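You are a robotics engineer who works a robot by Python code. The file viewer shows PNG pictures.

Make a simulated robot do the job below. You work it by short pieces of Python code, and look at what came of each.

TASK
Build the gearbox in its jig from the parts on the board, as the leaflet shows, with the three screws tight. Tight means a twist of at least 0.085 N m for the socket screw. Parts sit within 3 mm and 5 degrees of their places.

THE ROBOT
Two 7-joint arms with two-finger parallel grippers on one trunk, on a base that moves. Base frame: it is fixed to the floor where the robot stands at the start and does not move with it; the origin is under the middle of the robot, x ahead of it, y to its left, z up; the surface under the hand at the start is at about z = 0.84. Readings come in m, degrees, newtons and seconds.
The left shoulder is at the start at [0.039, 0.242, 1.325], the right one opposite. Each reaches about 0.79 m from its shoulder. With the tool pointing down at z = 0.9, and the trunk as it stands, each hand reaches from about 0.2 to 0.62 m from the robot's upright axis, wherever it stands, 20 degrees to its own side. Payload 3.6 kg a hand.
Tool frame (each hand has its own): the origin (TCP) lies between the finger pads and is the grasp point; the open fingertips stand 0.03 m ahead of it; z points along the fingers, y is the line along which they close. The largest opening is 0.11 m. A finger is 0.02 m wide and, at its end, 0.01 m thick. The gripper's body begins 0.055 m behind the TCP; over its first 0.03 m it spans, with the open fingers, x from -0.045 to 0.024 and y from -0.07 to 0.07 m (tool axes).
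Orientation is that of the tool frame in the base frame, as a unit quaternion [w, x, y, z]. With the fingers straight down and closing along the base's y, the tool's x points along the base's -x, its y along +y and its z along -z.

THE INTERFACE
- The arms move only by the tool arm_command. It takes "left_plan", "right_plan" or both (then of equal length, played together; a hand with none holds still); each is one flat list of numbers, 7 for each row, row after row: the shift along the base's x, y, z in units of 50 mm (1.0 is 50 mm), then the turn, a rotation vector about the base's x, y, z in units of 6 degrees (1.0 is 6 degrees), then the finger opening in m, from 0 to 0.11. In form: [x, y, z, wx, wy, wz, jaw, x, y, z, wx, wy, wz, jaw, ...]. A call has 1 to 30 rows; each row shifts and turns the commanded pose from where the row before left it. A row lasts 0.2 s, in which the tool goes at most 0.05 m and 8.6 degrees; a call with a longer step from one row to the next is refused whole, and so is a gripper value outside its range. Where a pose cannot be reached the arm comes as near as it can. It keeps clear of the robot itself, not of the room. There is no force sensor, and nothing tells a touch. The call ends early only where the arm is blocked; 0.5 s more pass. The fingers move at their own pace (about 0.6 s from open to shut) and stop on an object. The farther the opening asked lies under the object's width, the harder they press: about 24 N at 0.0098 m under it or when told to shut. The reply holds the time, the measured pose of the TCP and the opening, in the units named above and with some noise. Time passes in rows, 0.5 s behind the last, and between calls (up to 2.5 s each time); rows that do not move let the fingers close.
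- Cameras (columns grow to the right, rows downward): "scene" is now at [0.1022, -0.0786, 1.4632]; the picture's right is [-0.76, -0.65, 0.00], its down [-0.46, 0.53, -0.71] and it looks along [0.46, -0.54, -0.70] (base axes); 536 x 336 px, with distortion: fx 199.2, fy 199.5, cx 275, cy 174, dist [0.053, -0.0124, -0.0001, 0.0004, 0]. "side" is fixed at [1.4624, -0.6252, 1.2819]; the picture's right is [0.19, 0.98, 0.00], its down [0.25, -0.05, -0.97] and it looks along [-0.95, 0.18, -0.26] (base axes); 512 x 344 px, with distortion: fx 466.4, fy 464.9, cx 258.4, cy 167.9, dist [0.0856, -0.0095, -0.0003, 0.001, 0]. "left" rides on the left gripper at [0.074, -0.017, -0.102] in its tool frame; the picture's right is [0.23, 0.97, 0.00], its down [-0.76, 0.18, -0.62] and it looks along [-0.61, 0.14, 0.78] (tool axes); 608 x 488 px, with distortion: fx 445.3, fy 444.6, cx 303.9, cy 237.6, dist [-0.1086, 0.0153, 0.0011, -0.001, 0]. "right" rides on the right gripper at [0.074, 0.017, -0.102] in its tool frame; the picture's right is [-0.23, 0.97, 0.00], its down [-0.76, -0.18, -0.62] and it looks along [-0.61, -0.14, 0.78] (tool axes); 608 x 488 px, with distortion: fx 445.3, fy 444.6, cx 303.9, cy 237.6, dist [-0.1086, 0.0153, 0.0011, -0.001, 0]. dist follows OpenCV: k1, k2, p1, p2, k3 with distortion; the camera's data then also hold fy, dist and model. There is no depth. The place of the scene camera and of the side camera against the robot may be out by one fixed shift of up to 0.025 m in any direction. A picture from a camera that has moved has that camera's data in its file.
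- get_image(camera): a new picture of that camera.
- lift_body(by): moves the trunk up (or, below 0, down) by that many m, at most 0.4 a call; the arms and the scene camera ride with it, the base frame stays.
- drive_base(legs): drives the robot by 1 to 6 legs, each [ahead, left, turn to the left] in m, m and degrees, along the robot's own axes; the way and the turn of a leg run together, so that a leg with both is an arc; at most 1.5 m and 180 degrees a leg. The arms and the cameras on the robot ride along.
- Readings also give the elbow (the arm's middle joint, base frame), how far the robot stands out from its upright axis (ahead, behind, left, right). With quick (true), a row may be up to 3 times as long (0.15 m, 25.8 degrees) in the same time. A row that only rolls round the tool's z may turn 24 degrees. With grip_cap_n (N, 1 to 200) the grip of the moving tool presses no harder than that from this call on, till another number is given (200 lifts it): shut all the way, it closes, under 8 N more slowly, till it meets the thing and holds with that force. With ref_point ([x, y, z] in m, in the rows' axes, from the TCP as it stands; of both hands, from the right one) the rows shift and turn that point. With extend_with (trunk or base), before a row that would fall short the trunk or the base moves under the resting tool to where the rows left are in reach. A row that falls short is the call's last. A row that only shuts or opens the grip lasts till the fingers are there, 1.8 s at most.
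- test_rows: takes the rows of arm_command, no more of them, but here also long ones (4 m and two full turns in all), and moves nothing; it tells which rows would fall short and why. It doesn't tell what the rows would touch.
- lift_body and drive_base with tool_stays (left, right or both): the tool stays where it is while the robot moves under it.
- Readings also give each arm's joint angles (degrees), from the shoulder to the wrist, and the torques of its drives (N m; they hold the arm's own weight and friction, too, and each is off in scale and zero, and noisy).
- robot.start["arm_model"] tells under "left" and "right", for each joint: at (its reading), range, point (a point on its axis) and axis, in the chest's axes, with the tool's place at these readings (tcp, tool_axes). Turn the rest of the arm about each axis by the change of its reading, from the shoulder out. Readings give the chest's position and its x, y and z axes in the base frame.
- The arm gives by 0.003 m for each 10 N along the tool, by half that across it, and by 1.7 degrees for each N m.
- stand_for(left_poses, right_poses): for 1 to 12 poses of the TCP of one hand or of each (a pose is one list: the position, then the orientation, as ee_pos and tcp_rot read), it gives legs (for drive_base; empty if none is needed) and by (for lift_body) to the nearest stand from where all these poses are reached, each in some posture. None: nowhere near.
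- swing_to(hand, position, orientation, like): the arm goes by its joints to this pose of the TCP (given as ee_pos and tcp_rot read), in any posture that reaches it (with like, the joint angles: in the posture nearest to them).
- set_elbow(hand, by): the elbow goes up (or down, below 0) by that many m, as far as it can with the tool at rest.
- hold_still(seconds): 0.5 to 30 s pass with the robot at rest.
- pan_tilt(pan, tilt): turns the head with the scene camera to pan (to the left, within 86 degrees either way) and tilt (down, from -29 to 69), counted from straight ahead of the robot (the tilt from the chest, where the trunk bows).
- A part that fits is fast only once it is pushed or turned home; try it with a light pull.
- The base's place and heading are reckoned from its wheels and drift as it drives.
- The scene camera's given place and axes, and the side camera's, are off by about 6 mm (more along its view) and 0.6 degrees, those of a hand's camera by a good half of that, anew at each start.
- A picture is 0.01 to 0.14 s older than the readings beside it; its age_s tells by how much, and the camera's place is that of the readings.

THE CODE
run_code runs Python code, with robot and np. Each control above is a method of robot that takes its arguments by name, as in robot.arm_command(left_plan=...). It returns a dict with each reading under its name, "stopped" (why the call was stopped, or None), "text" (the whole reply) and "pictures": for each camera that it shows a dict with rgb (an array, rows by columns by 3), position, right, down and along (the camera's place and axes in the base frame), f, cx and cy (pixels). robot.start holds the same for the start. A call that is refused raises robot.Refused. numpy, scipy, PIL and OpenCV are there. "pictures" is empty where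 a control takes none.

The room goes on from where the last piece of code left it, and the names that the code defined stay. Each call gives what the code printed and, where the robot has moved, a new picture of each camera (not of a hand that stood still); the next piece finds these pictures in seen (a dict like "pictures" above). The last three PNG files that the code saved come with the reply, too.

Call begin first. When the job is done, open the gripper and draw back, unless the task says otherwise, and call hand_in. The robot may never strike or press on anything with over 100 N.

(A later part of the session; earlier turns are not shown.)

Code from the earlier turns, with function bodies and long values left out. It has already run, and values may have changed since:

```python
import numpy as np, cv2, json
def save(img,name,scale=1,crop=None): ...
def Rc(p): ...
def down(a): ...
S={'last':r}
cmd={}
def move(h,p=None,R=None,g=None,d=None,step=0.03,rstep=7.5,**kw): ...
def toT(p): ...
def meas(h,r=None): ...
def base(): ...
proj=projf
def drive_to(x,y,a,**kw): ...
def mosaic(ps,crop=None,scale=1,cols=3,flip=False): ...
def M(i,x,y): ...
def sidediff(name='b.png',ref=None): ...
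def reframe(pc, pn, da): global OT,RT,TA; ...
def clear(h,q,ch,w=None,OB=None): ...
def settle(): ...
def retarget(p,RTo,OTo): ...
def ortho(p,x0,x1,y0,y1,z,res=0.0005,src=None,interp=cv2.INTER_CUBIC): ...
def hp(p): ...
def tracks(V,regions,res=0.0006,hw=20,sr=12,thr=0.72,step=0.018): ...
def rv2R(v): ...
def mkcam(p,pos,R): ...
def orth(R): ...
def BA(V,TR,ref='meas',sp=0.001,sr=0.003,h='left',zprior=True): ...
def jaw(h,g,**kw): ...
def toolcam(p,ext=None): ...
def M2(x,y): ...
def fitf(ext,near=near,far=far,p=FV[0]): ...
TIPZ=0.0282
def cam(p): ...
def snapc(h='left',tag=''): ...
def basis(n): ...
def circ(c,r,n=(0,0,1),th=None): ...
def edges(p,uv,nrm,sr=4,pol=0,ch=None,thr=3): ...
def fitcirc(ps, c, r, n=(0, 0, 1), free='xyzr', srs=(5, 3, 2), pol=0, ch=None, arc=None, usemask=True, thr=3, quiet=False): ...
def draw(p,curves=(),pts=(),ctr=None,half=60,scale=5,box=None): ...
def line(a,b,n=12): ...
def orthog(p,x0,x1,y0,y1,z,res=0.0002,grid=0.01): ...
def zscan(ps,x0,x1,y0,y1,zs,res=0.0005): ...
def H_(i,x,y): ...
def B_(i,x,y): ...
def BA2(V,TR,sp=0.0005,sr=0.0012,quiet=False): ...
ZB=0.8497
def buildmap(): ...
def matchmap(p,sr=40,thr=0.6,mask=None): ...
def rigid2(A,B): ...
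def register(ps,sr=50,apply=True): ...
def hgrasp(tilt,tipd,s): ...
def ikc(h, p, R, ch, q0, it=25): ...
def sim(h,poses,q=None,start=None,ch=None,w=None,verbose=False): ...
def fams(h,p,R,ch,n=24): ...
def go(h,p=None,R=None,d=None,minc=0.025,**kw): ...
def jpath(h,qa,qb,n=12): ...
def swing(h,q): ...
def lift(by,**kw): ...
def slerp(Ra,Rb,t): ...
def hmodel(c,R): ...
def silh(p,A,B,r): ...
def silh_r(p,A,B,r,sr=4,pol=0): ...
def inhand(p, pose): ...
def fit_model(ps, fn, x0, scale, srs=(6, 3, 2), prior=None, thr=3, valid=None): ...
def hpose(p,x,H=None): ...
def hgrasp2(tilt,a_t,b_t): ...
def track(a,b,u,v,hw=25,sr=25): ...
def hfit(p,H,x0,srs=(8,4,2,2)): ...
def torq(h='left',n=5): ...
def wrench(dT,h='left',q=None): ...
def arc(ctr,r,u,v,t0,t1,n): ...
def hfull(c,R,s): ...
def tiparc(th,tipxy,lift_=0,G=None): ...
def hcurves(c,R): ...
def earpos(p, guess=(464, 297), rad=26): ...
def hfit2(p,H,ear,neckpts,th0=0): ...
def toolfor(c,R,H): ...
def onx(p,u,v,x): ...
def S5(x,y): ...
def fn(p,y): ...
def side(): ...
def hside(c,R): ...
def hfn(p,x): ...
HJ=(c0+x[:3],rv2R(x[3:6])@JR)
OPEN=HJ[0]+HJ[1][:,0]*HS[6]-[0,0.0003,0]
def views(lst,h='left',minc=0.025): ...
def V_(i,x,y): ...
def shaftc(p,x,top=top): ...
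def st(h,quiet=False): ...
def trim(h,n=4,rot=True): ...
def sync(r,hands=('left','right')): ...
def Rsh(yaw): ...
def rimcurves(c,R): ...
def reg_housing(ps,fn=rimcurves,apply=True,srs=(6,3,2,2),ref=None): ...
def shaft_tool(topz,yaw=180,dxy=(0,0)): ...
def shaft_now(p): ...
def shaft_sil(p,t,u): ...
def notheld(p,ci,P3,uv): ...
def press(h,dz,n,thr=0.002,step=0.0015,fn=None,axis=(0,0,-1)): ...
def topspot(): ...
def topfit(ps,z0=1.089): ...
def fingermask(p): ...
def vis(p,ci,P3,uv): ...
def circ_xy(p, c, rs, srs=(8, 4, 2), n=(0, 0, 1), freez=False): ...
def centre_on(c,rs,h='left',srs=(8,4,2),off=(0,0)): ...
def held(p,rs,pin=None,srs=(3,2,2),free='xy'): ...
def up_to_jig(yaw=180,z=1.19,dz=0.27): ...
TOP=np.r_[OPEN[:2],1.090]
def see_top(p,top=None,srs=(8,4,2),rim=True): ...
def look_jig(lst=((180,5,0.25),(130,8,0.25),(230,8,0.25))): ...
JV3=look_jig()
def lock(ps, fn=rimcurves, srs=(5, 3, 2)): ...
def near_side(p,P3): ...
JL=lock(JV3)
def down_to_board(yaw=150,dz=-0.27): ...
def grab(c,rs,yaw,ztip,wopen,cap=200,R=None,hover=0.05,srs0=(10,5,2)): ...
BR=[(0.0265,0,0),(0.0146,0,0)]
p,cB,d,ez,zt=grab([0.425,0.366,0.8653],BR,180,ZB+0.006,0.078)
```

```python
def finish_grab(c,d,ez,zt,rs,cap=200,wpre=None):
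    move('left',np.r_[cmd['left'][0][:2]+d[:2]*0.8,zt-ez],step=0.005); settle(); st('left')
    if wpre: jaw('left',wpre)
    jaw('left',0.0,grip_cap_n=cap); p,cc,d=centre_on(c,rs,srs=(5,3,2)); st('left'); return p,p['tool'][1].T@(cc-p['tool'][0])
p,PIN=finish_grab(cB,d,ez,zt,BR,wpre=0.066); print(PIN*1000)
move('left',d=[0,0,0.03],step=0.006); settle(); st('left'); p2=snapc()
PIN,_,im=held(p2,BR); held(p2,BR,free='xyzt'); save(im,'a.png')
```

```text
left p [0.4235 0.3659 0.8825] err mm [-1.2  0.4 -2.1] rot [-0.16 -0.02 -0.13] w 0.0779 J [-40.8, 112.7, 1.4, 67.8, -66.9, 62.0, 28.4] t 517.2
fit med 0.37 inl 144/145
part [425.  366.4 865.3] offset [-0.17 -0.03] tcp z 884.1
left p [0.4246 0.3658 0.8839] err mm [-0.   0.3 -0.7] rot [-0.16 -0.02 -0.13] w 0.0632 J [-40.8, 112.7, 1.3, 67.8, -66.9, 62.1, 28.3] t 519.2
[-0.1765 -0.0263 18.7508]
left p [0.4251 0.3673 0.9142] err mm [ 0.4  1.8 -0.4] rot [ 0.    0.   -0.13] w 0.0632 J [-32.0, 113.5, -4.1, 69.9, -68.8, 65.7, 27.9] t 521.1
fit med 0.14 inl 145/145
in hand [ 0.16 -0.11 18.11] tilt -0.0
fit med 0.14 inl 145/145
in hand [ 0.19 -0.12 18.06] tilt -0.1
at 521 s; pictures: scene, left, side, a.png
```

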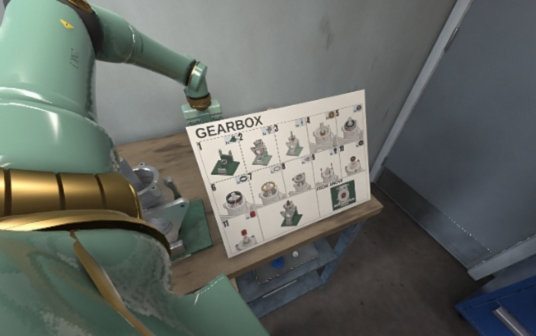

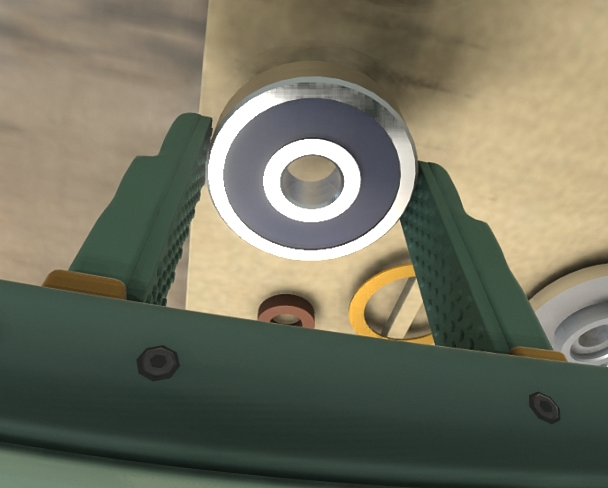

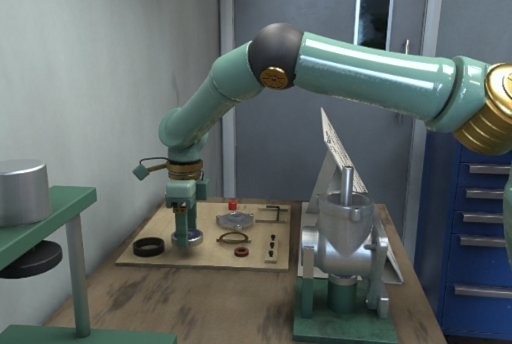

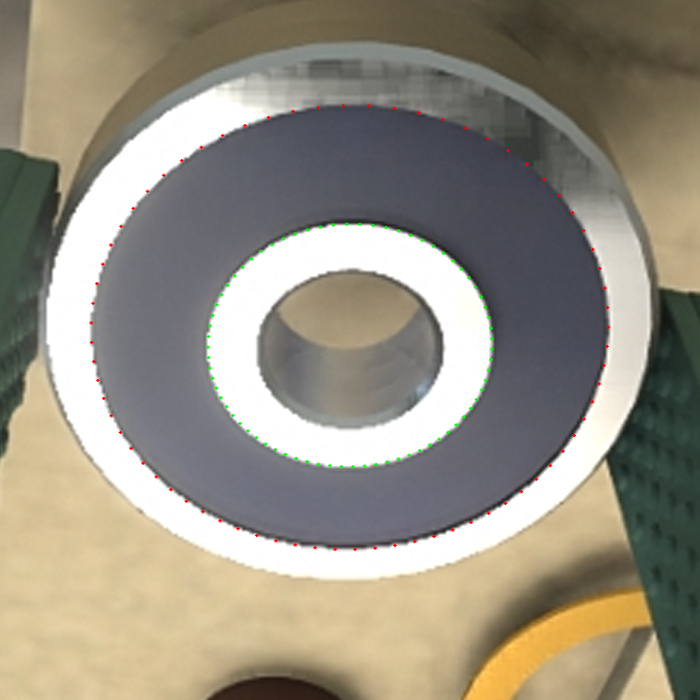

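```python
def up_to_jig(yaw=180,dz=0.27):
    go('left',[0.36,0.45,0.985],down(yaw)); lift(dz); drive_to(-0.40,base()[0][1],base()[1])
def sight(poss,yaw=180):
    ps=[]
    for q in poss:
        go('left',q,down(yaw)); settle(); st('left'); ps.append(snapc())
    register(ps,sr=20); return ps
up_to_jig()
ps=sight([[0.16,0.63,1.19],[0.14,0.61,1.17]]); ims=[]; tops=[]
for p in ps:
    tp_,cur=see_top(p,srs=(5,3,2)); tops.append(tp_); ims.append(draw(p,cur,box=(300,0,608,240),scale=2.6))
save(np.hstack(ims),'a.png')
```

```text
chest [-0.3204  0.5138  1.4442] None []
base (array([-0.4012,  0.5149]), np.float64(-69.93)) None [0.384, 0.316, 0.719, 0.61] []
left p [0.1613 0.6321 1.1901] err mm [1.3 2.1 0.1] rot [ 0.02 -0.16 -0.22] w 0.0632 J [16.5, 134.5, -82.0, 123.7, -68.0, 28.5, 37.2] t 530.7
left p [0.1412 0.6112 1.1714] err mm [1.2 1.2 1.4] rot [ 0.09 -0.07 -0.05] w 0.0632 J [6.8, 132.4, -76.9, 127.6, -73.1, 19.4, 51.8] t 532.1
reg 131 / 135 shift [-0.  -0.5] yaw 0.14 rms 0.64
frame -103.13219024492544 [ 0.3871 -0.1202  0.    ] base (array([-0.4013,  0.5166]), np.float64(-70.07))
reg 133 / 135 shift [-0.  0.] yaw -0.00 rms 0.65
frame -103.13668859262619 [ 0.3872 -0.1201  0.    ] base (array([-0.4013,  0.5165]), np.float64(-70.06))
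fit med 0.21 inl 42/57
fit med 0.13 inl 80/92
rim off [0.45 0.18]
top [ 130.38  535.7  1090.  ] top - part [-31.11 -97.38 -82.49]
fit med 0.17 inl 66/76
fit med 0.14 inl 88/98
rim off [ 0.03 -0.77]
top [ 129.89  534.73 1090.  ] top - part [-11.14 -77.05 -62.8 ]
at 532 s; pictures: scene, right, left, side, a.png
```

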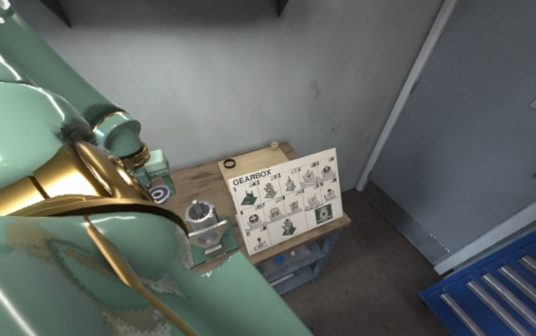

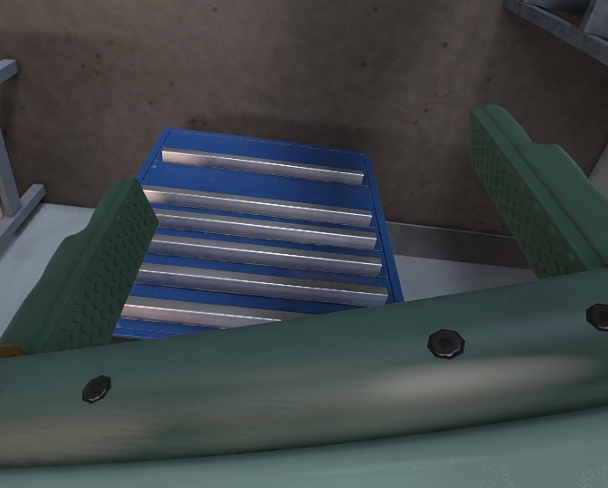

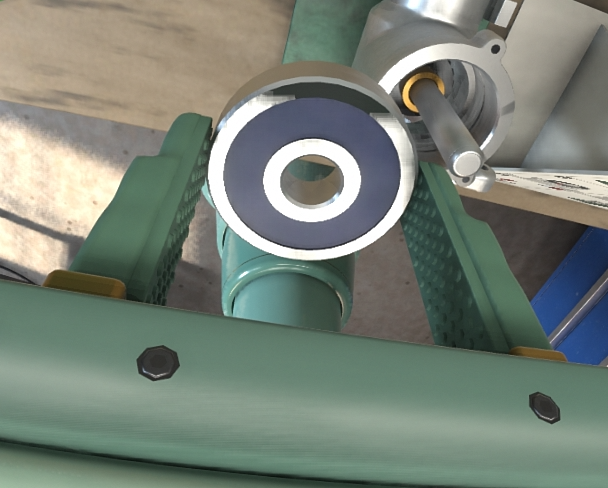

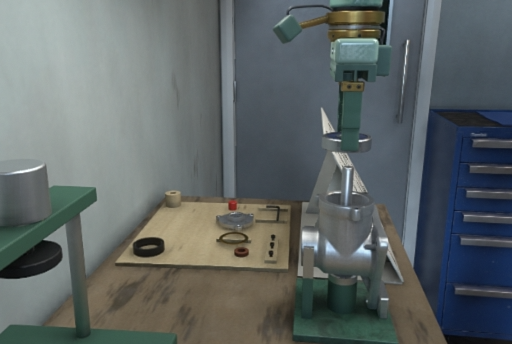

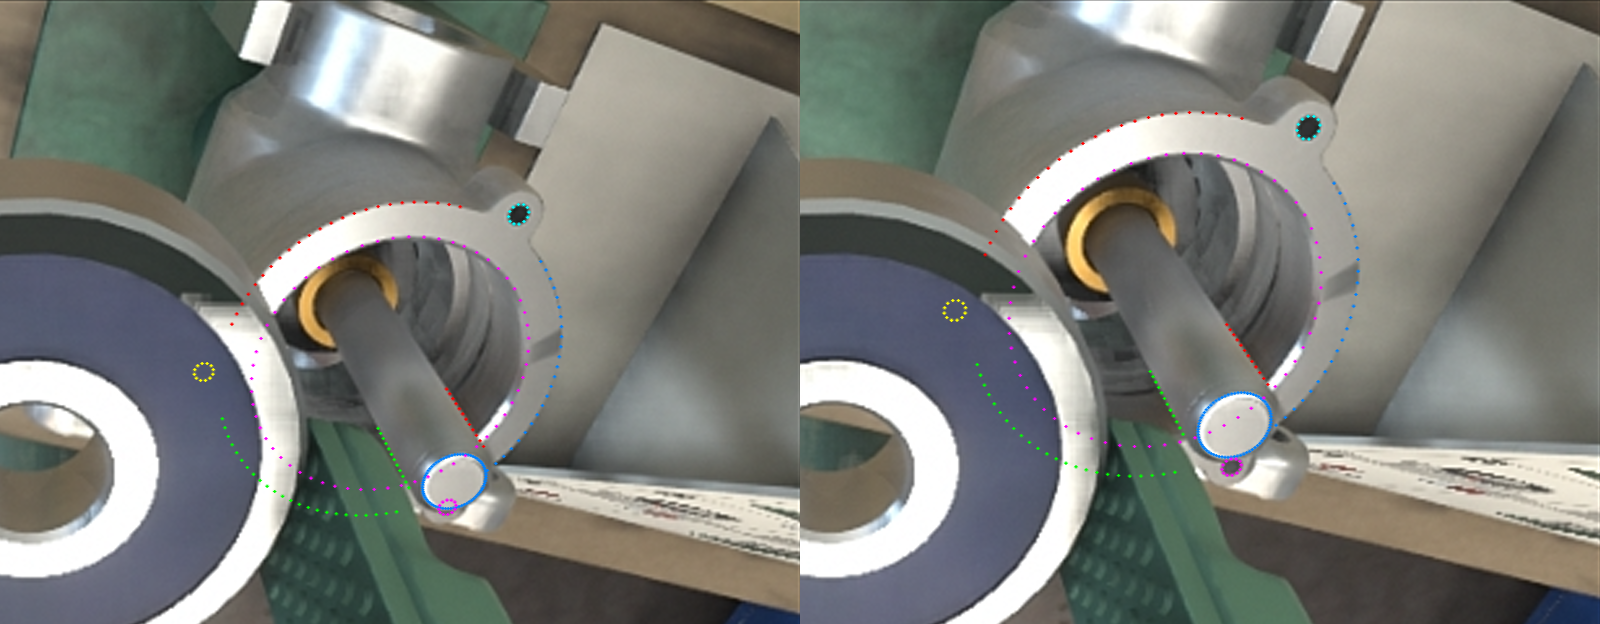

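```python
import inspect
print(cmd['left'], meas('left'), PIN, TOP, OPEN)
```

```text
save (img, name, scale=1, crop=None)
Kd (p)
Rc (p)
ray (p, u, v)
onz (p, u, v, z)
proj (p, X)
tri (obs)
img (c)
q2R (q)
R2q (R)
Rz (a)
Rax (ax, a)
down (a)
meas (h, r=None)
sync (r, hands=('left', 'right'))
rows_to (p0, R0_, p1, R1, g, step=0.03, rstep=7.5, n=None)
send (h, rows, tol=0.008, **kw)
move (h, p=None, R=None, g=None, d=None, step=0.03, rstep=7.5, **kw)
test (h, poses)
st (h, quiet=False)
toT (p)
toB (p)
picT (p)
conv (rows)
base ()
lookpose (h, target, R, dist, uv=(300, 150))
leafpt (y, t)
rect (p, y0, y1, t0, t1, res=0.00025)
projf (p, X)
least_squares (fun, x0, jac='2-point', bounds=(-inf, inf), method='trf', ftol=1e-08, xtol=1e-08, gtol=1e-08, x_scale=None, loss='linear', f_scale=1.0, diff_step=None, tr_solver=None, tr_options=None, jac_sparsity=None, max_nfev=None, verbose=0, args=(), kwargs=None, callback=None, workers=None)
rod (a, t)
fk (h, q, ch)
chest (r=None)
chest_for (x, y, a, z)
ik (h, p, R, ch, q0, it=80, margin=4)
segd (a, b, P)
clear (h, q, ch, w=None, OB=None)
iks (h, p, R, ch, n=20, seed=0)
drive_to (x, y, a, **kw)
snap (h='left', tag='')
mosaic (ps, crop=None, scale=1, cols=3, flip=False)
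sidediff (name='b.png', ref=None)
reframe (pc, pn, da)
sim (h, poses, q=None, start=None, ch=None, w=None, verbose=False)
go (h, p=None, R=None, d=None, minc=0.025, **kw)
settle ()
retarget (p, RTo, OTo)
ortho (p, x0, x1, y0, y1, z, res=0.0005, src=None, interp=2)
hp (p)
tracks (V, regions, res=0.0006, hw=20, sr=12, thr=0.72, step=0.018)
rv2R (v)
mkcam (p, pos, R)
orth (R)
BA (V, TR, ref='meas', sp=0.001, sr=0.003, h='left', zprior=True)
jaw (h, g, **kw)
toolcam (p, ext=None)
M2 (x, y)
fitf (ext, near=[(-0.055, 132.75, 102.125), (0.055, 483.25, 174.625), (0.035, 426.5, 162.9), (-0.035, 200.1, 115.7), (-0.015, 266.5, 128.5), (0.015, 368.1, 150.1), (-0.005, 299.3, 135.7), (0.005, 336.5, 143.7)], far=[(-0.055, 132.75, 159.875), (0.055, 458.125, 220.375), (0.035, 406.1, 210.5), (0.015, 350.1, 200.9), (0.005, 320.9, 195.7)], p={'position': array([0.186 , 0.6936, 1.2029]), 'right': array([ 0.9737,  0.2279, -0.0016]), 'down': array([ 0.1797, -0.7632,  0.6206]), 'along': array([ 0.1401, -0.6046, -0.7841]), 'f': 445.3, 'cx': 303.9, 'cy': 237.6, 'fy': 444.6, 'dist': array([-0.1086,  0.0153,  0.0011, -0.001 ,  0.    ]), 'model': 'radial', 'age_s': 0.042, 'rgb': array([[[110, 158, 154],
        [107, 153, 149],
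        [105, 148, 144],
        ...,
        [120, 105,  84],
        [119, 104,  83],
        [120, 104,  83]],

       [[115, 162, 157],
        [110, 155, 150],
        [106, 150, 145],
        ...,
        [120, 105,  83],
        [120, 105,  83],
        [120, 104,  82]],

       [[116, 164, 157],
        [111, 158, 152],
        [107, 152, 146],
        ...,
        [121, 106,  83],
        [120, 104,  82],
        [121, 106,  84]],

       ...,

       [[115, 144, 139],
        [116, 144, 139],
        [115, 143, 138],
        ...,
        [ 76, 100,  90],
        [ 77, 100,  90],
        [ 75,  99,  89]],

       [[114, 143, 139],
        [116, 144, 139],
        [115, 143, 137],
        ...,
        [ 75,  99,  89],
        [ 73,  96,  86],
        [ 73,  97,  87]],

       [[116, 145, 140],
        [114, 143, 138],
        [117, 145, 140],
        ...,
        [ 71,  94,  84],
        [ 70,  93,  83],
        [ 70,  94,  84]]], shape=(488, 608, 3), dtype=uint8), 'r': {'stopped': None, 'taken': ''}, 'cmd': (array([0.2 , 0.62, 1.1 ]), array([[ 0.,  1.,  0.],
       [ 1.,  0.,  0.],
       [-0., -0., -1.]])), 'meas': (array([0.2022, 0.6205, 1.1011]), array([[ 0.0005,  1.    , -0.0022],
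       [ 1.    , -0.0005,  0.0018],
       [ 0.0018, -0.0022, -1.    ]])), 'q': [85.1, 114.9, -93.1, 118.3, 117.0, -95.5, -8.9], 'chest': (array([-0.3403,  0.4083,  1.3321]), array([[ 0.6583,  0.752 ,  0.0323],
       [-0.7511,  0.6591, -0.0368],
       [-0.0491, -0.0001,  0.9988]])), 'h': 'left', 'tag': 'fing', 'w': 0.1098, 'id': 16})
map_coordinates (input, coordinates, output=None, order=3, mode='constant', cval=0.0, prefilter=True)
cam (p)
snapc (h='left', tag='')
basis (n)
circ (c, r, n=(0, 0, 1), th=None)
edges (p, uv, nrm, sr=4, pol=0, ch=None, thr=3)
fitcirc (ps, c, r, n=(0, 0, 1), free='xyzr', srs=(5, 3, 2), pol=0, ch=None, arc=None, usemask=True, thr=3, quiet=False)
draw (p, curves=(), pts=(), ctr=None, half=60, scale=5, box=None)
line (a, b, n=12)
orthog (p, x0, x1, y0, y1, z, res=0.0002, grid=0.01)
zscan (ps, x0, x1, y0, y1, zs, res=0.0005)
H_ (i, x, y)
B_ (i, x, y)
approx_derivative (fun, x0, method='3-point', rel_step=None, abs_step=None, f0=None, bounds=(-inf, inf), sparsity=None, as_linear_operator=False, args=(), kwargs=None, full_output=False, workers=None)
group_columns (A, order=0)
BA2 (V, TR, sp=0.0005, sr=0.0012, quiet=False)
buildmap ()
matchmap (p, sr=40, thr=0.6, mask=None)
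rigid2 (A, B)
register (ps, sr=50, apply=True)
hgrasp (tilt, tipd, s)
ikc (h, p, R, ch, q0, it=25)
fams (h, p, R, ch, n=24)
jpath (h, qa, qb, n=12)
swing (h, q)
lift (by, **kw)
slerp (Ra, Rb, t)
hmodel (c, R)
silh (p, A, B, r)
silh_r (p, A, B, r, sr=4, pol=0)
inhand (p, pose)
fit_model (ps, fn, x0, scale, srs=(6, 3, 2), prior=None, thr=3, valid=None)
hpose (p, x, H=None)
hfn (p, x)
hgrasp2 (tilt, a_t, b_t)
track (a, b, u, v, hw=25, sr=25)
hcurves (c, R)
hfit (p, H, x0, srs=(8, 4, 2, 2))
torq (h='left', n=5)
wrench (dT, h='left', q=None)
arc (ctr, r, u, v, t0, t1, n)
hfull (c, R, s)
views (lst, h='left', minc=0.025)
fn (p, y)
tiparc (th, tipxy, lift_=0, G=None)
earpos (p, guess=(464, 297), rad=26)
hfit2 (p, H, ear, neckpts, th0=0)
toolfor (c, R, H)
onx (p, u, v, x)
S5 (x, y)
side ()
hside (c, R)
V_ (i, x, y)
shaftc (p, x, top=array([0.533 , 0.0789, 1.0591]))
_st (h)
trim (h, n=4, rot=True)
_sync (r, hands=('left', 'right'))
Rsh (yaw)
rimcurves (c, R)
reg_housing (ps, fn=<function rimcurves at 0x7fcdcaa7b4c0>, apply=True, srs=(6, 3, 2, 2), ref=None)
shaft_tool (topz, yaw=180, dxy=(0, 0))
shaft_now (p)
shaft_sil (p, t, u)
notheld (p, ci, P3, uv)
topspot ()
topfit (ps, z0=1.089)
fingermask (p)
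vis (p, ci, P3, uv)
circ_xy (p, c, rs, srs=(8, 4, 2), n=(0, 0, 1), freez=False)
centre_on (c, rs, h='left', srs=(8, 4, 2), off=(0, 0))
held (p, rs, pin=None, srs=(3, 2, 2), free='xy')
up_to_jig (yaw=180, dz=0.27)
see_top (p, top=None, srs=(8, 4, 2), rim=True)
look_jig (lst=((180, 5, 0.25), (130, 8, 0.25), (230, 8, 0.25)))
lock (ps, fn=<function rimcurves at 0x7fcdcaa7b4c0>, srs=(5, 3, 2))
near_side (p, P3)
down_to_board (yaw=150, dz=-0.27)
grab (c, rs, yaw, ztip, wopen, cap=200, R=None, hover=0.05, srs0=(10, 5, 2))
finish_grab (c, d, ez, zt, rs, cap=200, wpre=None)
sight (poss, yaw=180)
(array([0.1398, 0.6104, 1.17  ]), array([[ 1.    , -0.0023,  0.    ],
       [-0.0023, -1.    , -0.    ],
       [-0.    , -0.    , -1.    ]])) (array([0.1411, 0.6116, 1.1714]), array([[ 1.    , -0.0033,  0.0012],
       [-0.0033, -1.    ,  0.0016],
       [ 0.0012, -0.0016, -1.    ]])) [ 0.0002 -0.0001  0.0181] [0.1294 0.5347 1.09  ] [0.1294 0.5347 1.0398]
at 532 s; pictures: none, as the robot has not moved
```

```python
st('left')
go('left',[0.1398,0.575,1.16],down(180)); settle(); st('left')
p=snapc(); t1,cur=see_top(p); a=draw(p,cur,ctr=OPEN,half=130,scale=3)
go('left',[0.1285,0.5337,1.141],down(180),minc=0.0,step=0.015); settle(); st('left')
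p=snapc(); t2,cur=see_top(p,srs=(5,3,2)); b=draw(p,cur,ctr=OPEN,half=130,scale=3)
save(np.hstack([a,b]),'a.png')
```

```text
left p [0.1411 0.6116 1.1714] err mm [1.2 1.2 1.4] rot [ 0.09 -0.07 -0.05] w 0.0632 J [6.8, 132.4, -76.9, 127.6, -73.1, 19.4, 51.8] t 532.1
left p [0.1398 0.575  1.1626] err mm [-0.  -0.   2.6] rot [ 0.   -0.    0.22] w 0.0632 J [-1.5, 130.5, -66.6, 127.6, -78.3, 18.6, 64.5] t 533.6
fit med 0.21 inl 24/33
fit med 0.11 inl 84/91
rim off [-0.42 -1.07]
top [ 129.88  534.68 1090.  ] top - part [ -9.94 -41.28 -54.02]
left p [0.1277 0.5352 1.1429] err mm [-0.8  1.5  1.9] rot [ 0.   -0.    0.22] w 0.0632 J [-15.4, 129.6, -52.8, 127.9, -90.0, 15.1, 86.1] t 535.3
fit med 0.36 inl 12/15
fit med 0.64 inl 24/43
rim off [0.55 0.3 ]
top [ 130.99  535.44 1090.  ] top - part [  2.19   0.04 -34.88]
at 535 s; pictures: scene, left, side, a.png
```

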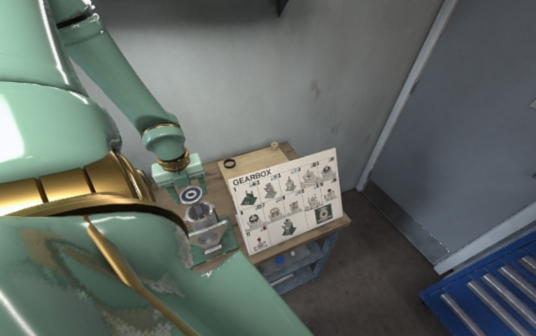

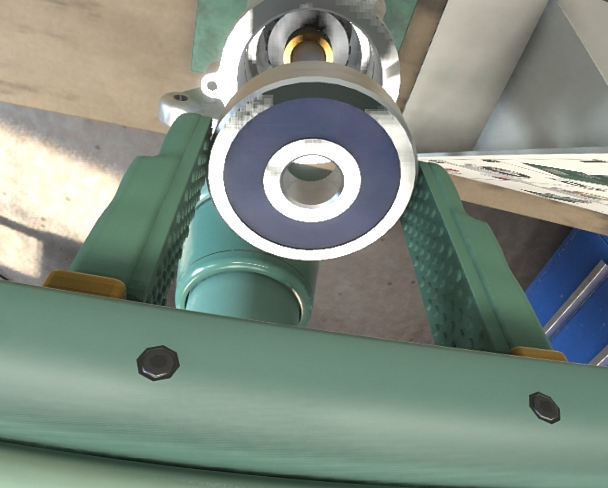

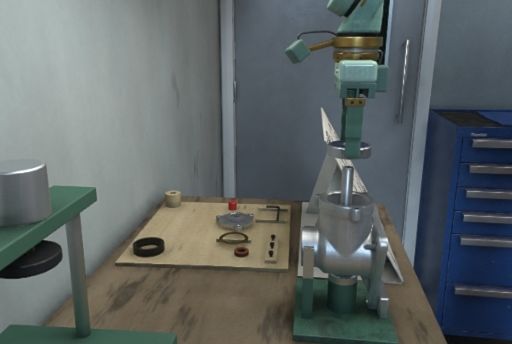

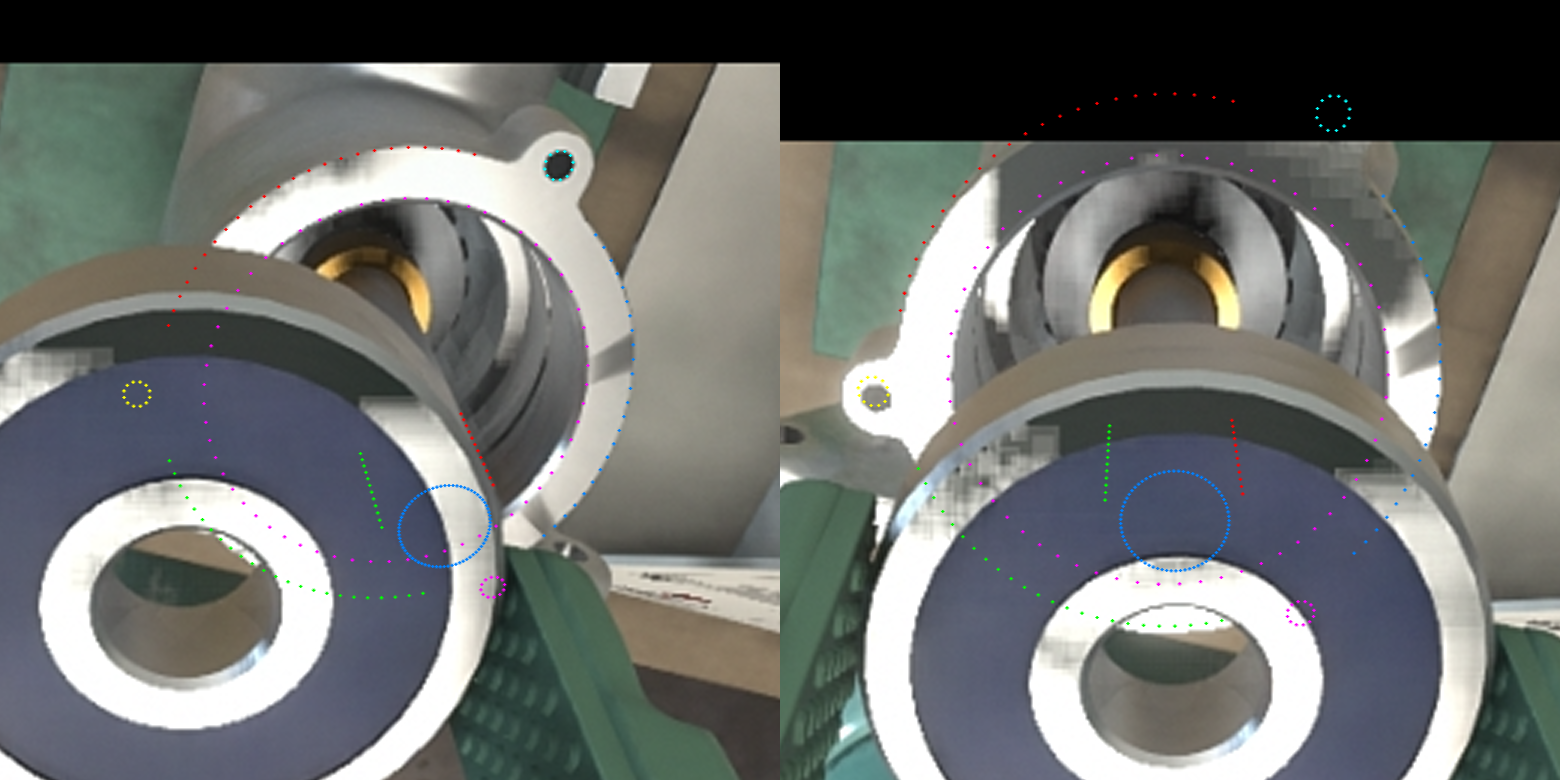

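```python
def hidepart(p,r,h,pin=None):
    pin=PIN if pin is None else pin; c=toolcam(p); m=fingermask(p)
    P3=np.vstack([circ(pin,r+0.001),circ(pin+[0,0,h],r+0.001)]); cv2.fillConvexPoly(m,cv2.convexHull(np.round(proj(c,P3)).astype(np.int32)),0); p['fm']=m; return p
def rimoff(p,srs=(5,3,2)):
    y=fit_model([p],lambda p,y:rimcurves(HJ[0]+y,HJ[1]),np.zeros(3),[.001]*3,srs=srs,valid=vis,prior=[.004,.004,.0005])
    t,R=p['tool']; d=OPEN+y-(t+R@PIN); print('rim off',np.round(y*1000,2),'rim - part',np.round(d*1000,2)); return d,[a for a,_ in rimcurves(HJ[0]+y,HJ[1])]
d,cur=rimoff(hidepart(p,0.0318,0.016))
move('left',d=[0.0012,0,-0.010],step=0.005); settle(); st('left')
p=hidepart(snapc(),0.0318,0.016); d,cur=rimoff(p)
s_=side(); t,R=p['tool']; c_=t+R@PIN
save(np.hstack([draw(p,cur,ctr=OPEN,half=130,scale=3),draw(s_,[circ(c_,0.0317),circ(TOP,0.0085),circ(OPEN,0.041)],ctr=TOP,half=39,scale=10)]),'a.png')
```

```text
fit med 0.22 inl 51/55
rim off [-0.54 -0.25 -0.17] rim - part [  0.1   -0.96 -85.26]
left p [0.1302 0.5354 1.133 ] err mm [0.5 1.7 2. ] rot [ 0.18 -0.14  0.06] w 0.0632 J [-17.7, 127.9, -51.7, 126.8, -94.5, 14.4, 90.8] t 536.6
fit med 0.27 inl 58/60
rim off [0.23 0.27 0.44] rim - part [ -1.01  -1.2  -74.5 ]
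at 537 s; pictures: scene, left, side, a.png
```

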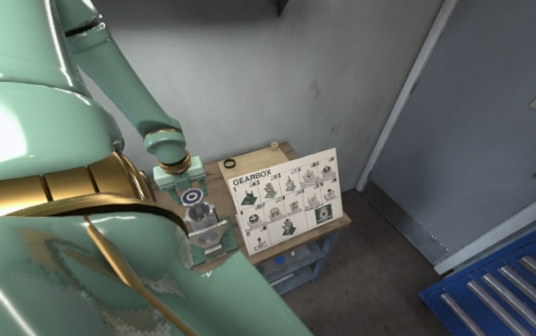

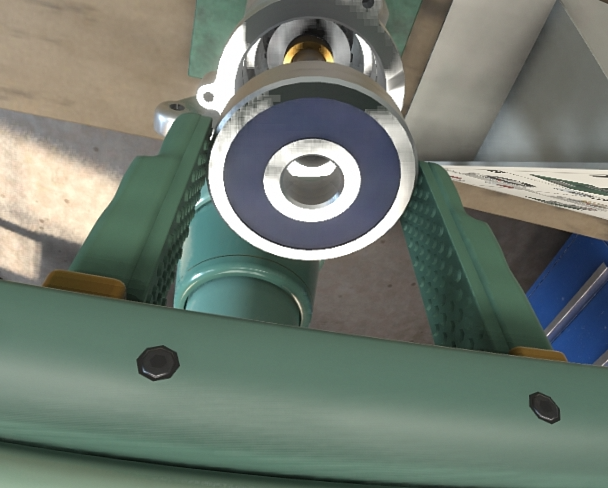

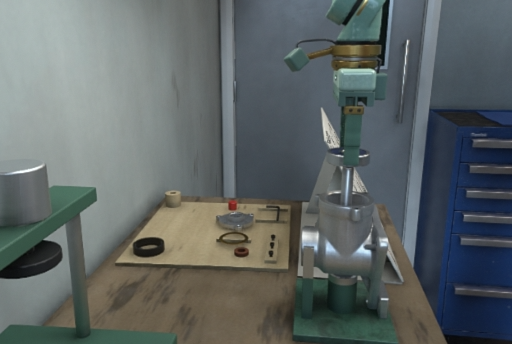

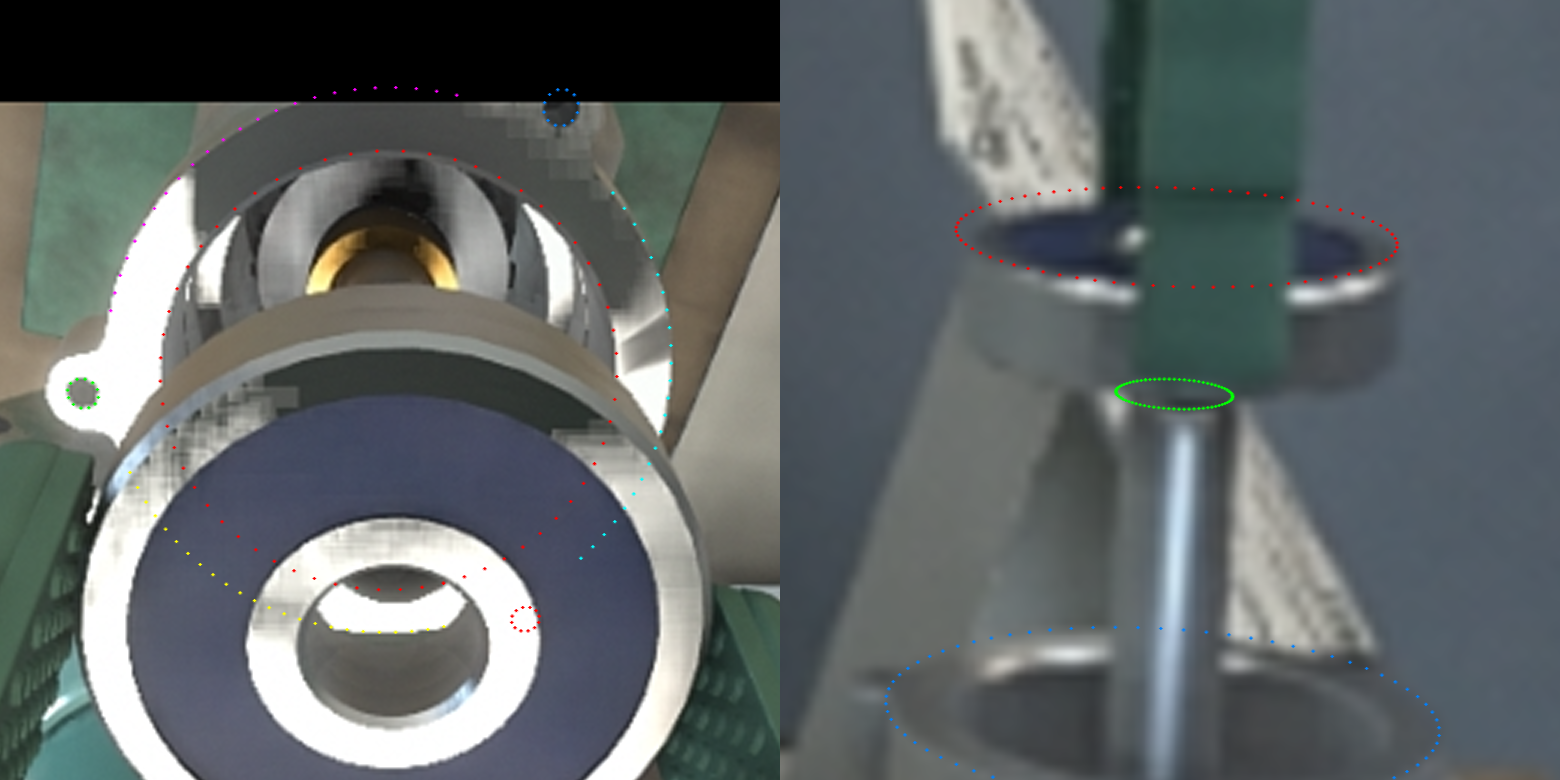

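```python
trim('left',3,rot=False)
move('left',d=[-0.0002,-0.0009,-0.003],step=0.003); settle(); st('left')
hit=press('left',0.003,7,thr=0.002)
p=hidepart(snapc(),0.0318,0.016); d,cur=rimoff(p)
save(draw(p,cur,ctr=OPEN,half=150,scale=3),'a.png')
```

```text
trim [-0.1  1.1  2.2] [ 0. -0.  0.] 3
left p [0.13   0.533  1.1291] err mm [ 0.6 -0.8 -1.1] rot [ 0.18 -0.14  0.06] w 0.0632 J [-18.1, 127.4, -51.2, 126.4, -95.5, 14.7, 91.8] t 537.7
[ 129.   534.1 1126.1] err [-0.4  0.3 -1.1] 
[ 130.2  535.1 1123.3] err [ 0.8  1.3 -0.9] 
[ 129.6  533.4 1120. ] err [ 0.1 -0.4 -1.2] 
[ 130.8  533.  1115.1] err [ 1.4 -0.8 -3.1] 
[ 129.4  534.3 1112.3] err [ 0.   0.5 -2.9] 
[ 131.3  534.5 1111.6] err [ 1.9  0.6 -0.6] 
[ 130.1  533.4 1107. ] err [ 0.7 -0.5 -2.2] 
fit med 0.30 inl 58/59
rim off [ 0.61 -0.6   0.26] rim - part [ -0.79   0.26 -49.04]
at 546 s; pictures: scene, left, side, a.png
```

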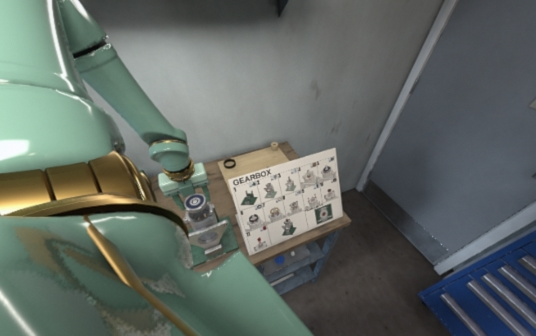

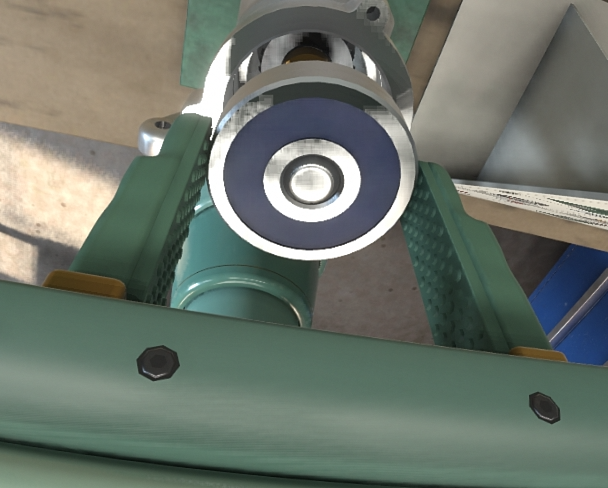

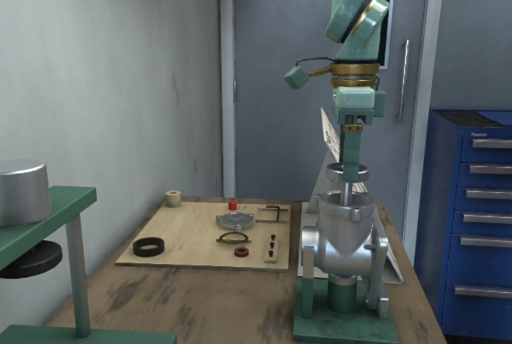

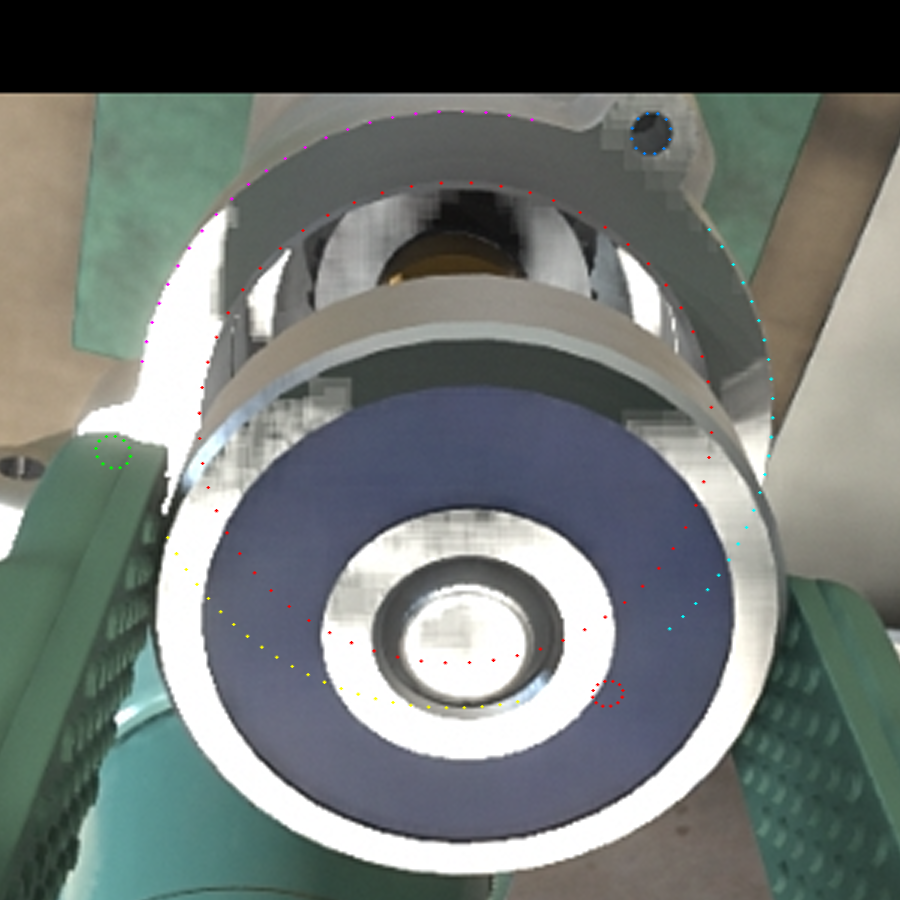

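```python
cmd['left']=(cmd['left'][0]+[0,0,-0.0015],cmd['left'][1])
move('left',d=[-0.0004,0.0002,0]); 
hit=press('left',0.009,3,thr=0.002,step=0.003)
p=hidepart(snapc(),0.0318,0.016); d,cur=rimoff(p); a=draw(p,cur,ctr=OPEN,half=150,scale=2.5)
if not hit: hit=press('left',0.003,3,thr=0.002)
p=hidepart(snapc(),0.0318,0.016); d,cur=rimoff(p)
save(np.hstack([a,draw(p,cur,ctr=OPEN,half=150,scale=2.5)]),'a.png')
```

```text
[ 129.7  535.7 1099.3] err [0.7 1.7 0.6] 
[ 130.2  533.2 1090.2] err [ 1.2 -0.9  0.5] 
[ 129.9  534.1 1079.6] err [ 0.9  0.1 -1.1] 
fit med 0.28 inl 52/55
rim off [-0.26 -0.06 -0.14] rim - part [ -0.44   0.13 -22.48]
[ 128.6  534.3 1076.9] err [-0.4  0.2 -0.8] 
[ 128.6  533.  1073.3] err [-0.4 -1.  -1.4] 
[ 129.7  534.7 1071. ] err [ 0.7  0.6 -0.7] 
fit med 0.27 inl 58/62
rim off [-0.07  0.34 -0.49] rim - part [ -0.18  -0.18 -13.87]
at 554 s; pictures: scene, left, side, a.png
```

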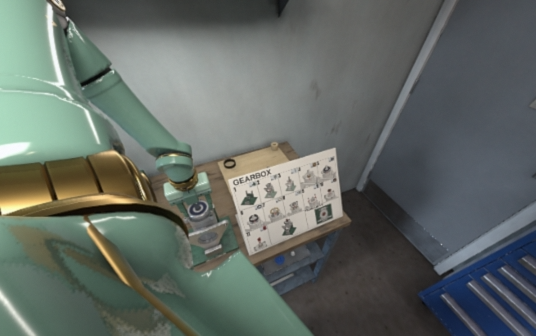

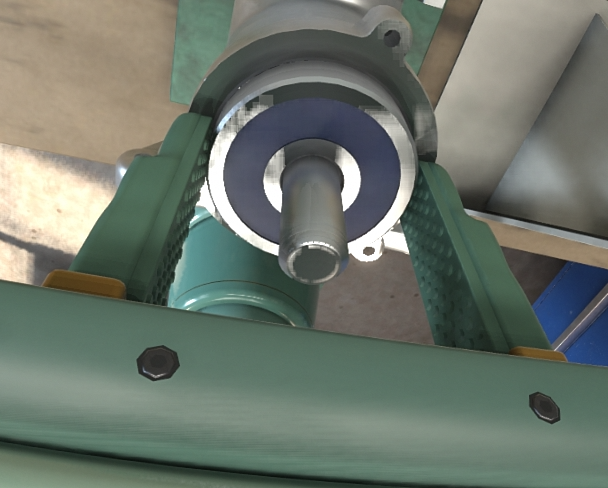

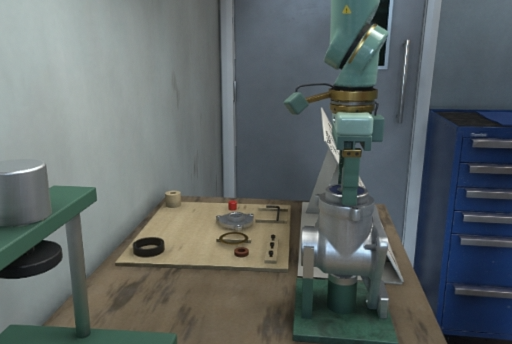

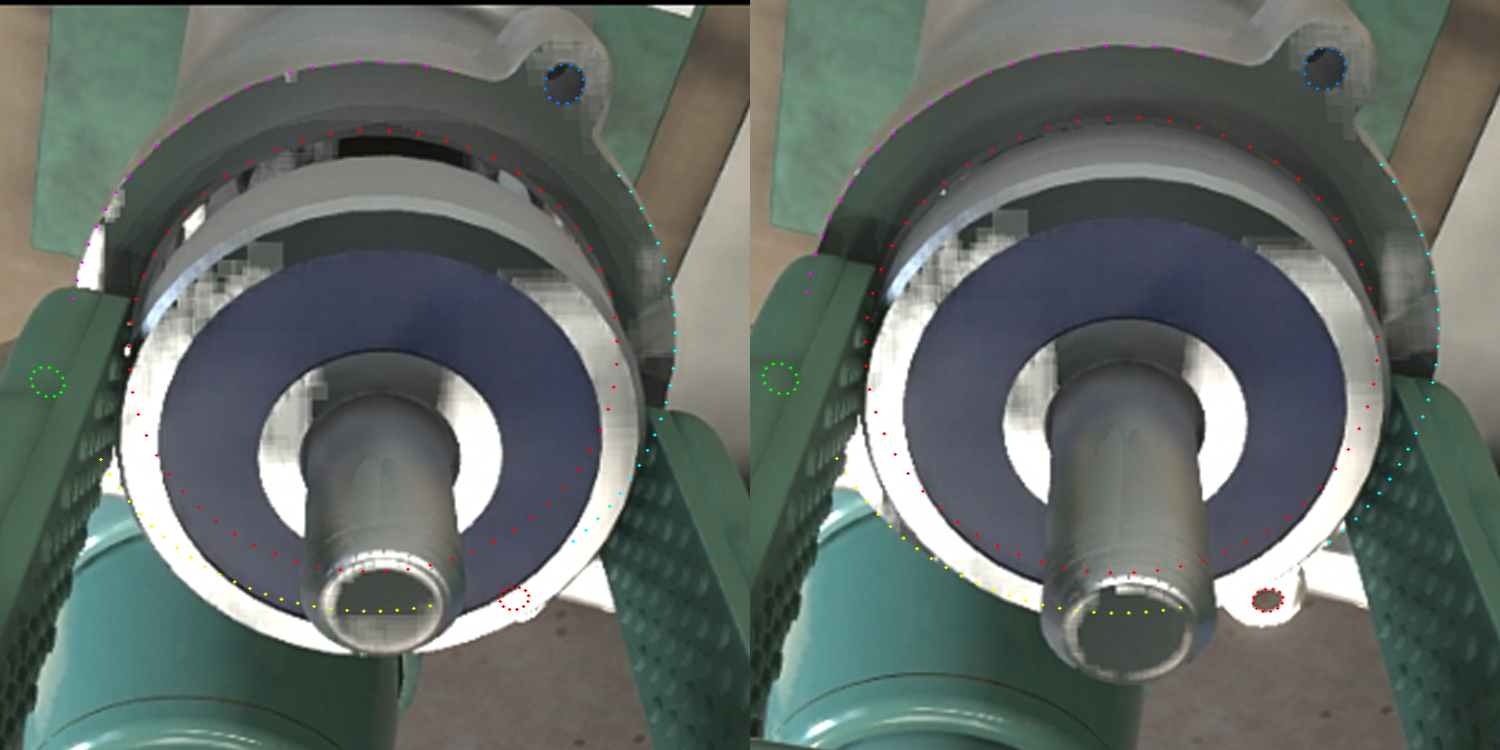

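```python
hit=press('left',0.003,1,thr=0.002)
p=hidepart(snapc(),0.0318,0.016); d,cur=rimoff(p); a=draw(p,cur,ctr=OPEN,half=150,scale=2.5)
jaw('left',0.072); settle(); st('left')
p=snapc()
save(np.hstack([a,draw(p,cur,ctr=OPEN,half=150,scale=2.5)]),'a.png')
```

```text
[ 129.2  532.9 1069.1] err [ 0.2 -1.1  0.4] 
fit med 0.20 inl 61/63
rim off [-0.68 -1.16 -0.07] rim - part [ -0.22  -0.21 -11.35]
left p [0.1285 0.5346 1.0693] err mm [-0.5  0.6  0.6] rot [0.07 0.09 0.22] w 0.072 J [-19.7, 113.0, -47.7, 120.4, -117.3, 23.4, 103.5] t 556.5
at 557 s; pictures: scene, left, side, a.png
```

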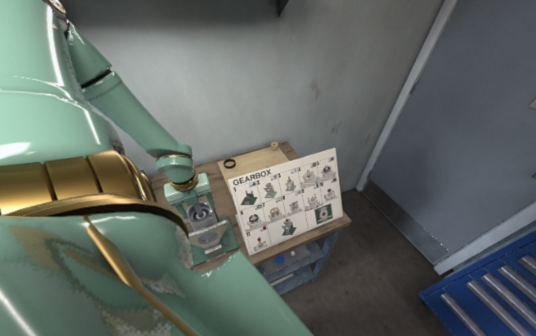

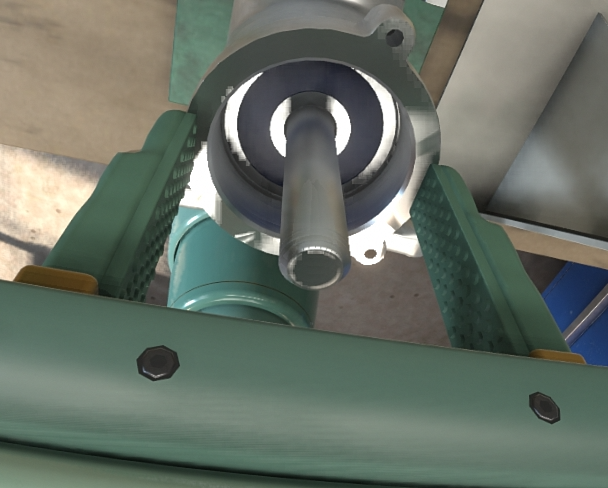

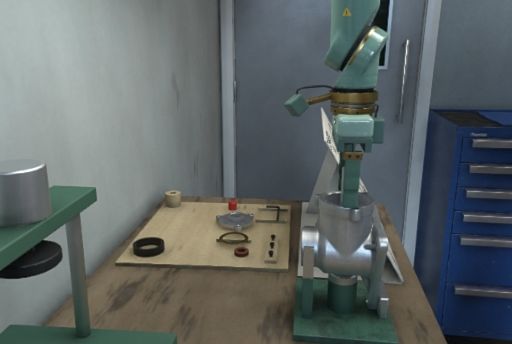

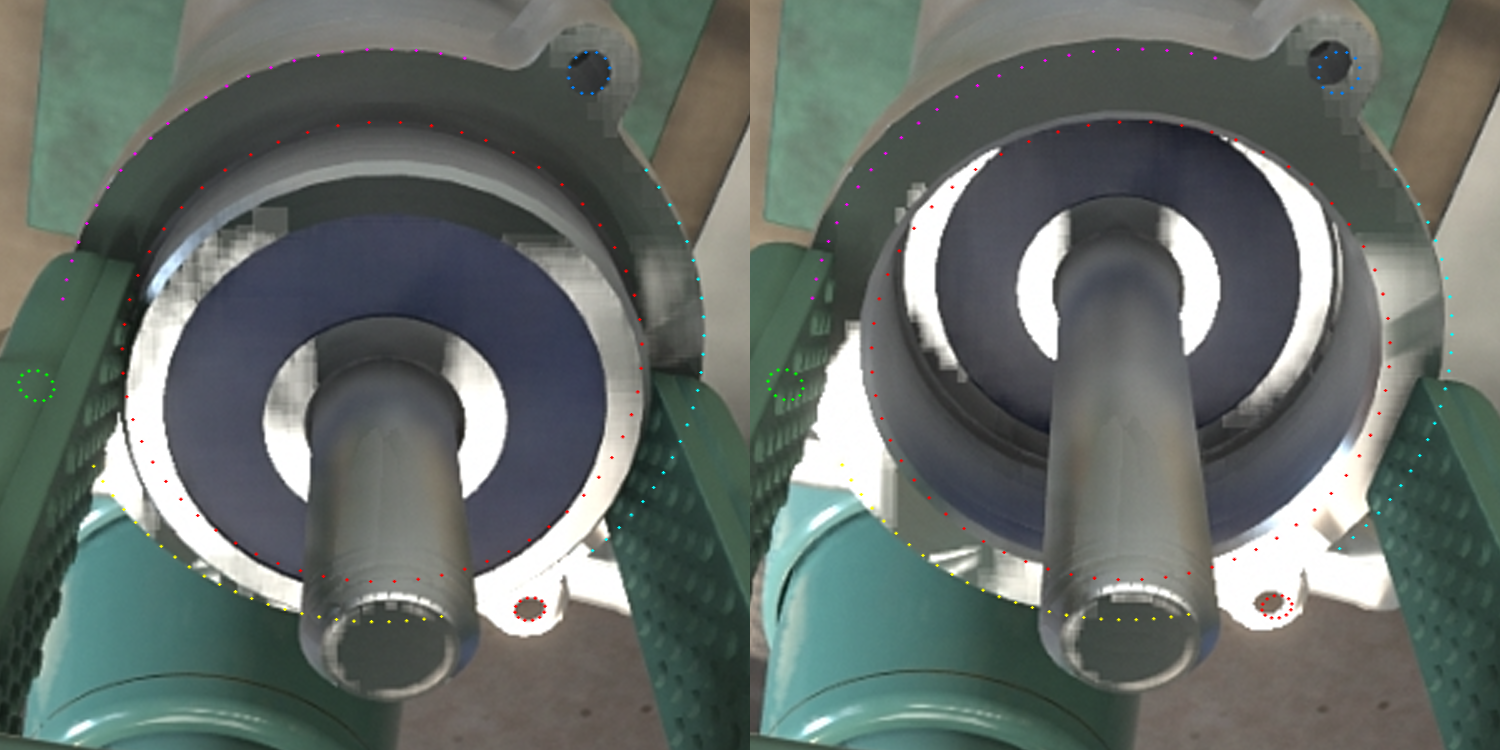

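```python
q=lock([p])[0]
def inner_vis(p,ci,P3,uv):
    # visible through the rim and not behind the shaft
    C=p['position']; t=(OPEN[2]-C[2])/(P3[:,2]-C[2]); Q=C+(P3-C)*t[:,None]; ok=np.linalg.norm((Q-OPEN)[:,:2],axis=1)<0.031
    ts=np.linspace(0,1,60)[:,None,None]; L=P3[None]+(C-P3)[None]*ts; ok&=~((np.linalg.norm(L[...,:2]-OPEN[:2],axis=2)<0.0095)&(L[...,2]<1.091)).any(0)
    return ok&vis(p,ci,P3,uv)
fb=lambda p,x:[(circ(np.r_[OPEN[:2]+x[:2],x[2]],r_),0) for r_ in (0.0265,0.0146)]
x=fit_model([q],fb,[0,0,1.015],[.001]*3,srs=(6,3,2),prior=[.0003,.0003,.01],valid=inner_vis); print(x*1000)
save(draw(q,[a for a,_ in fb(q,x)],ctr=OPEN,half=150,scale=3),'a.png')
move('left',d=[0,0,0.075],g=0.08,step=0.02); st('left')
```

```text
fit med 0.23 inl 108/112
 lock [0.13 0.34 0.21]
fit med 0.16 inl 96/96
[  -0.0314    0.3198 1015.9099]
left p [0.129  0.5332 1.1437] err mm [-0.  -0.8  0. ] rot [0.07 0.09 0.22] w 0.0799 J [-16.5, 130.3, -52.4, 128.0, -88.4, 14.1, 85.6] t 557.9
at 558 s; pictures: scene, left, side, a.png
```

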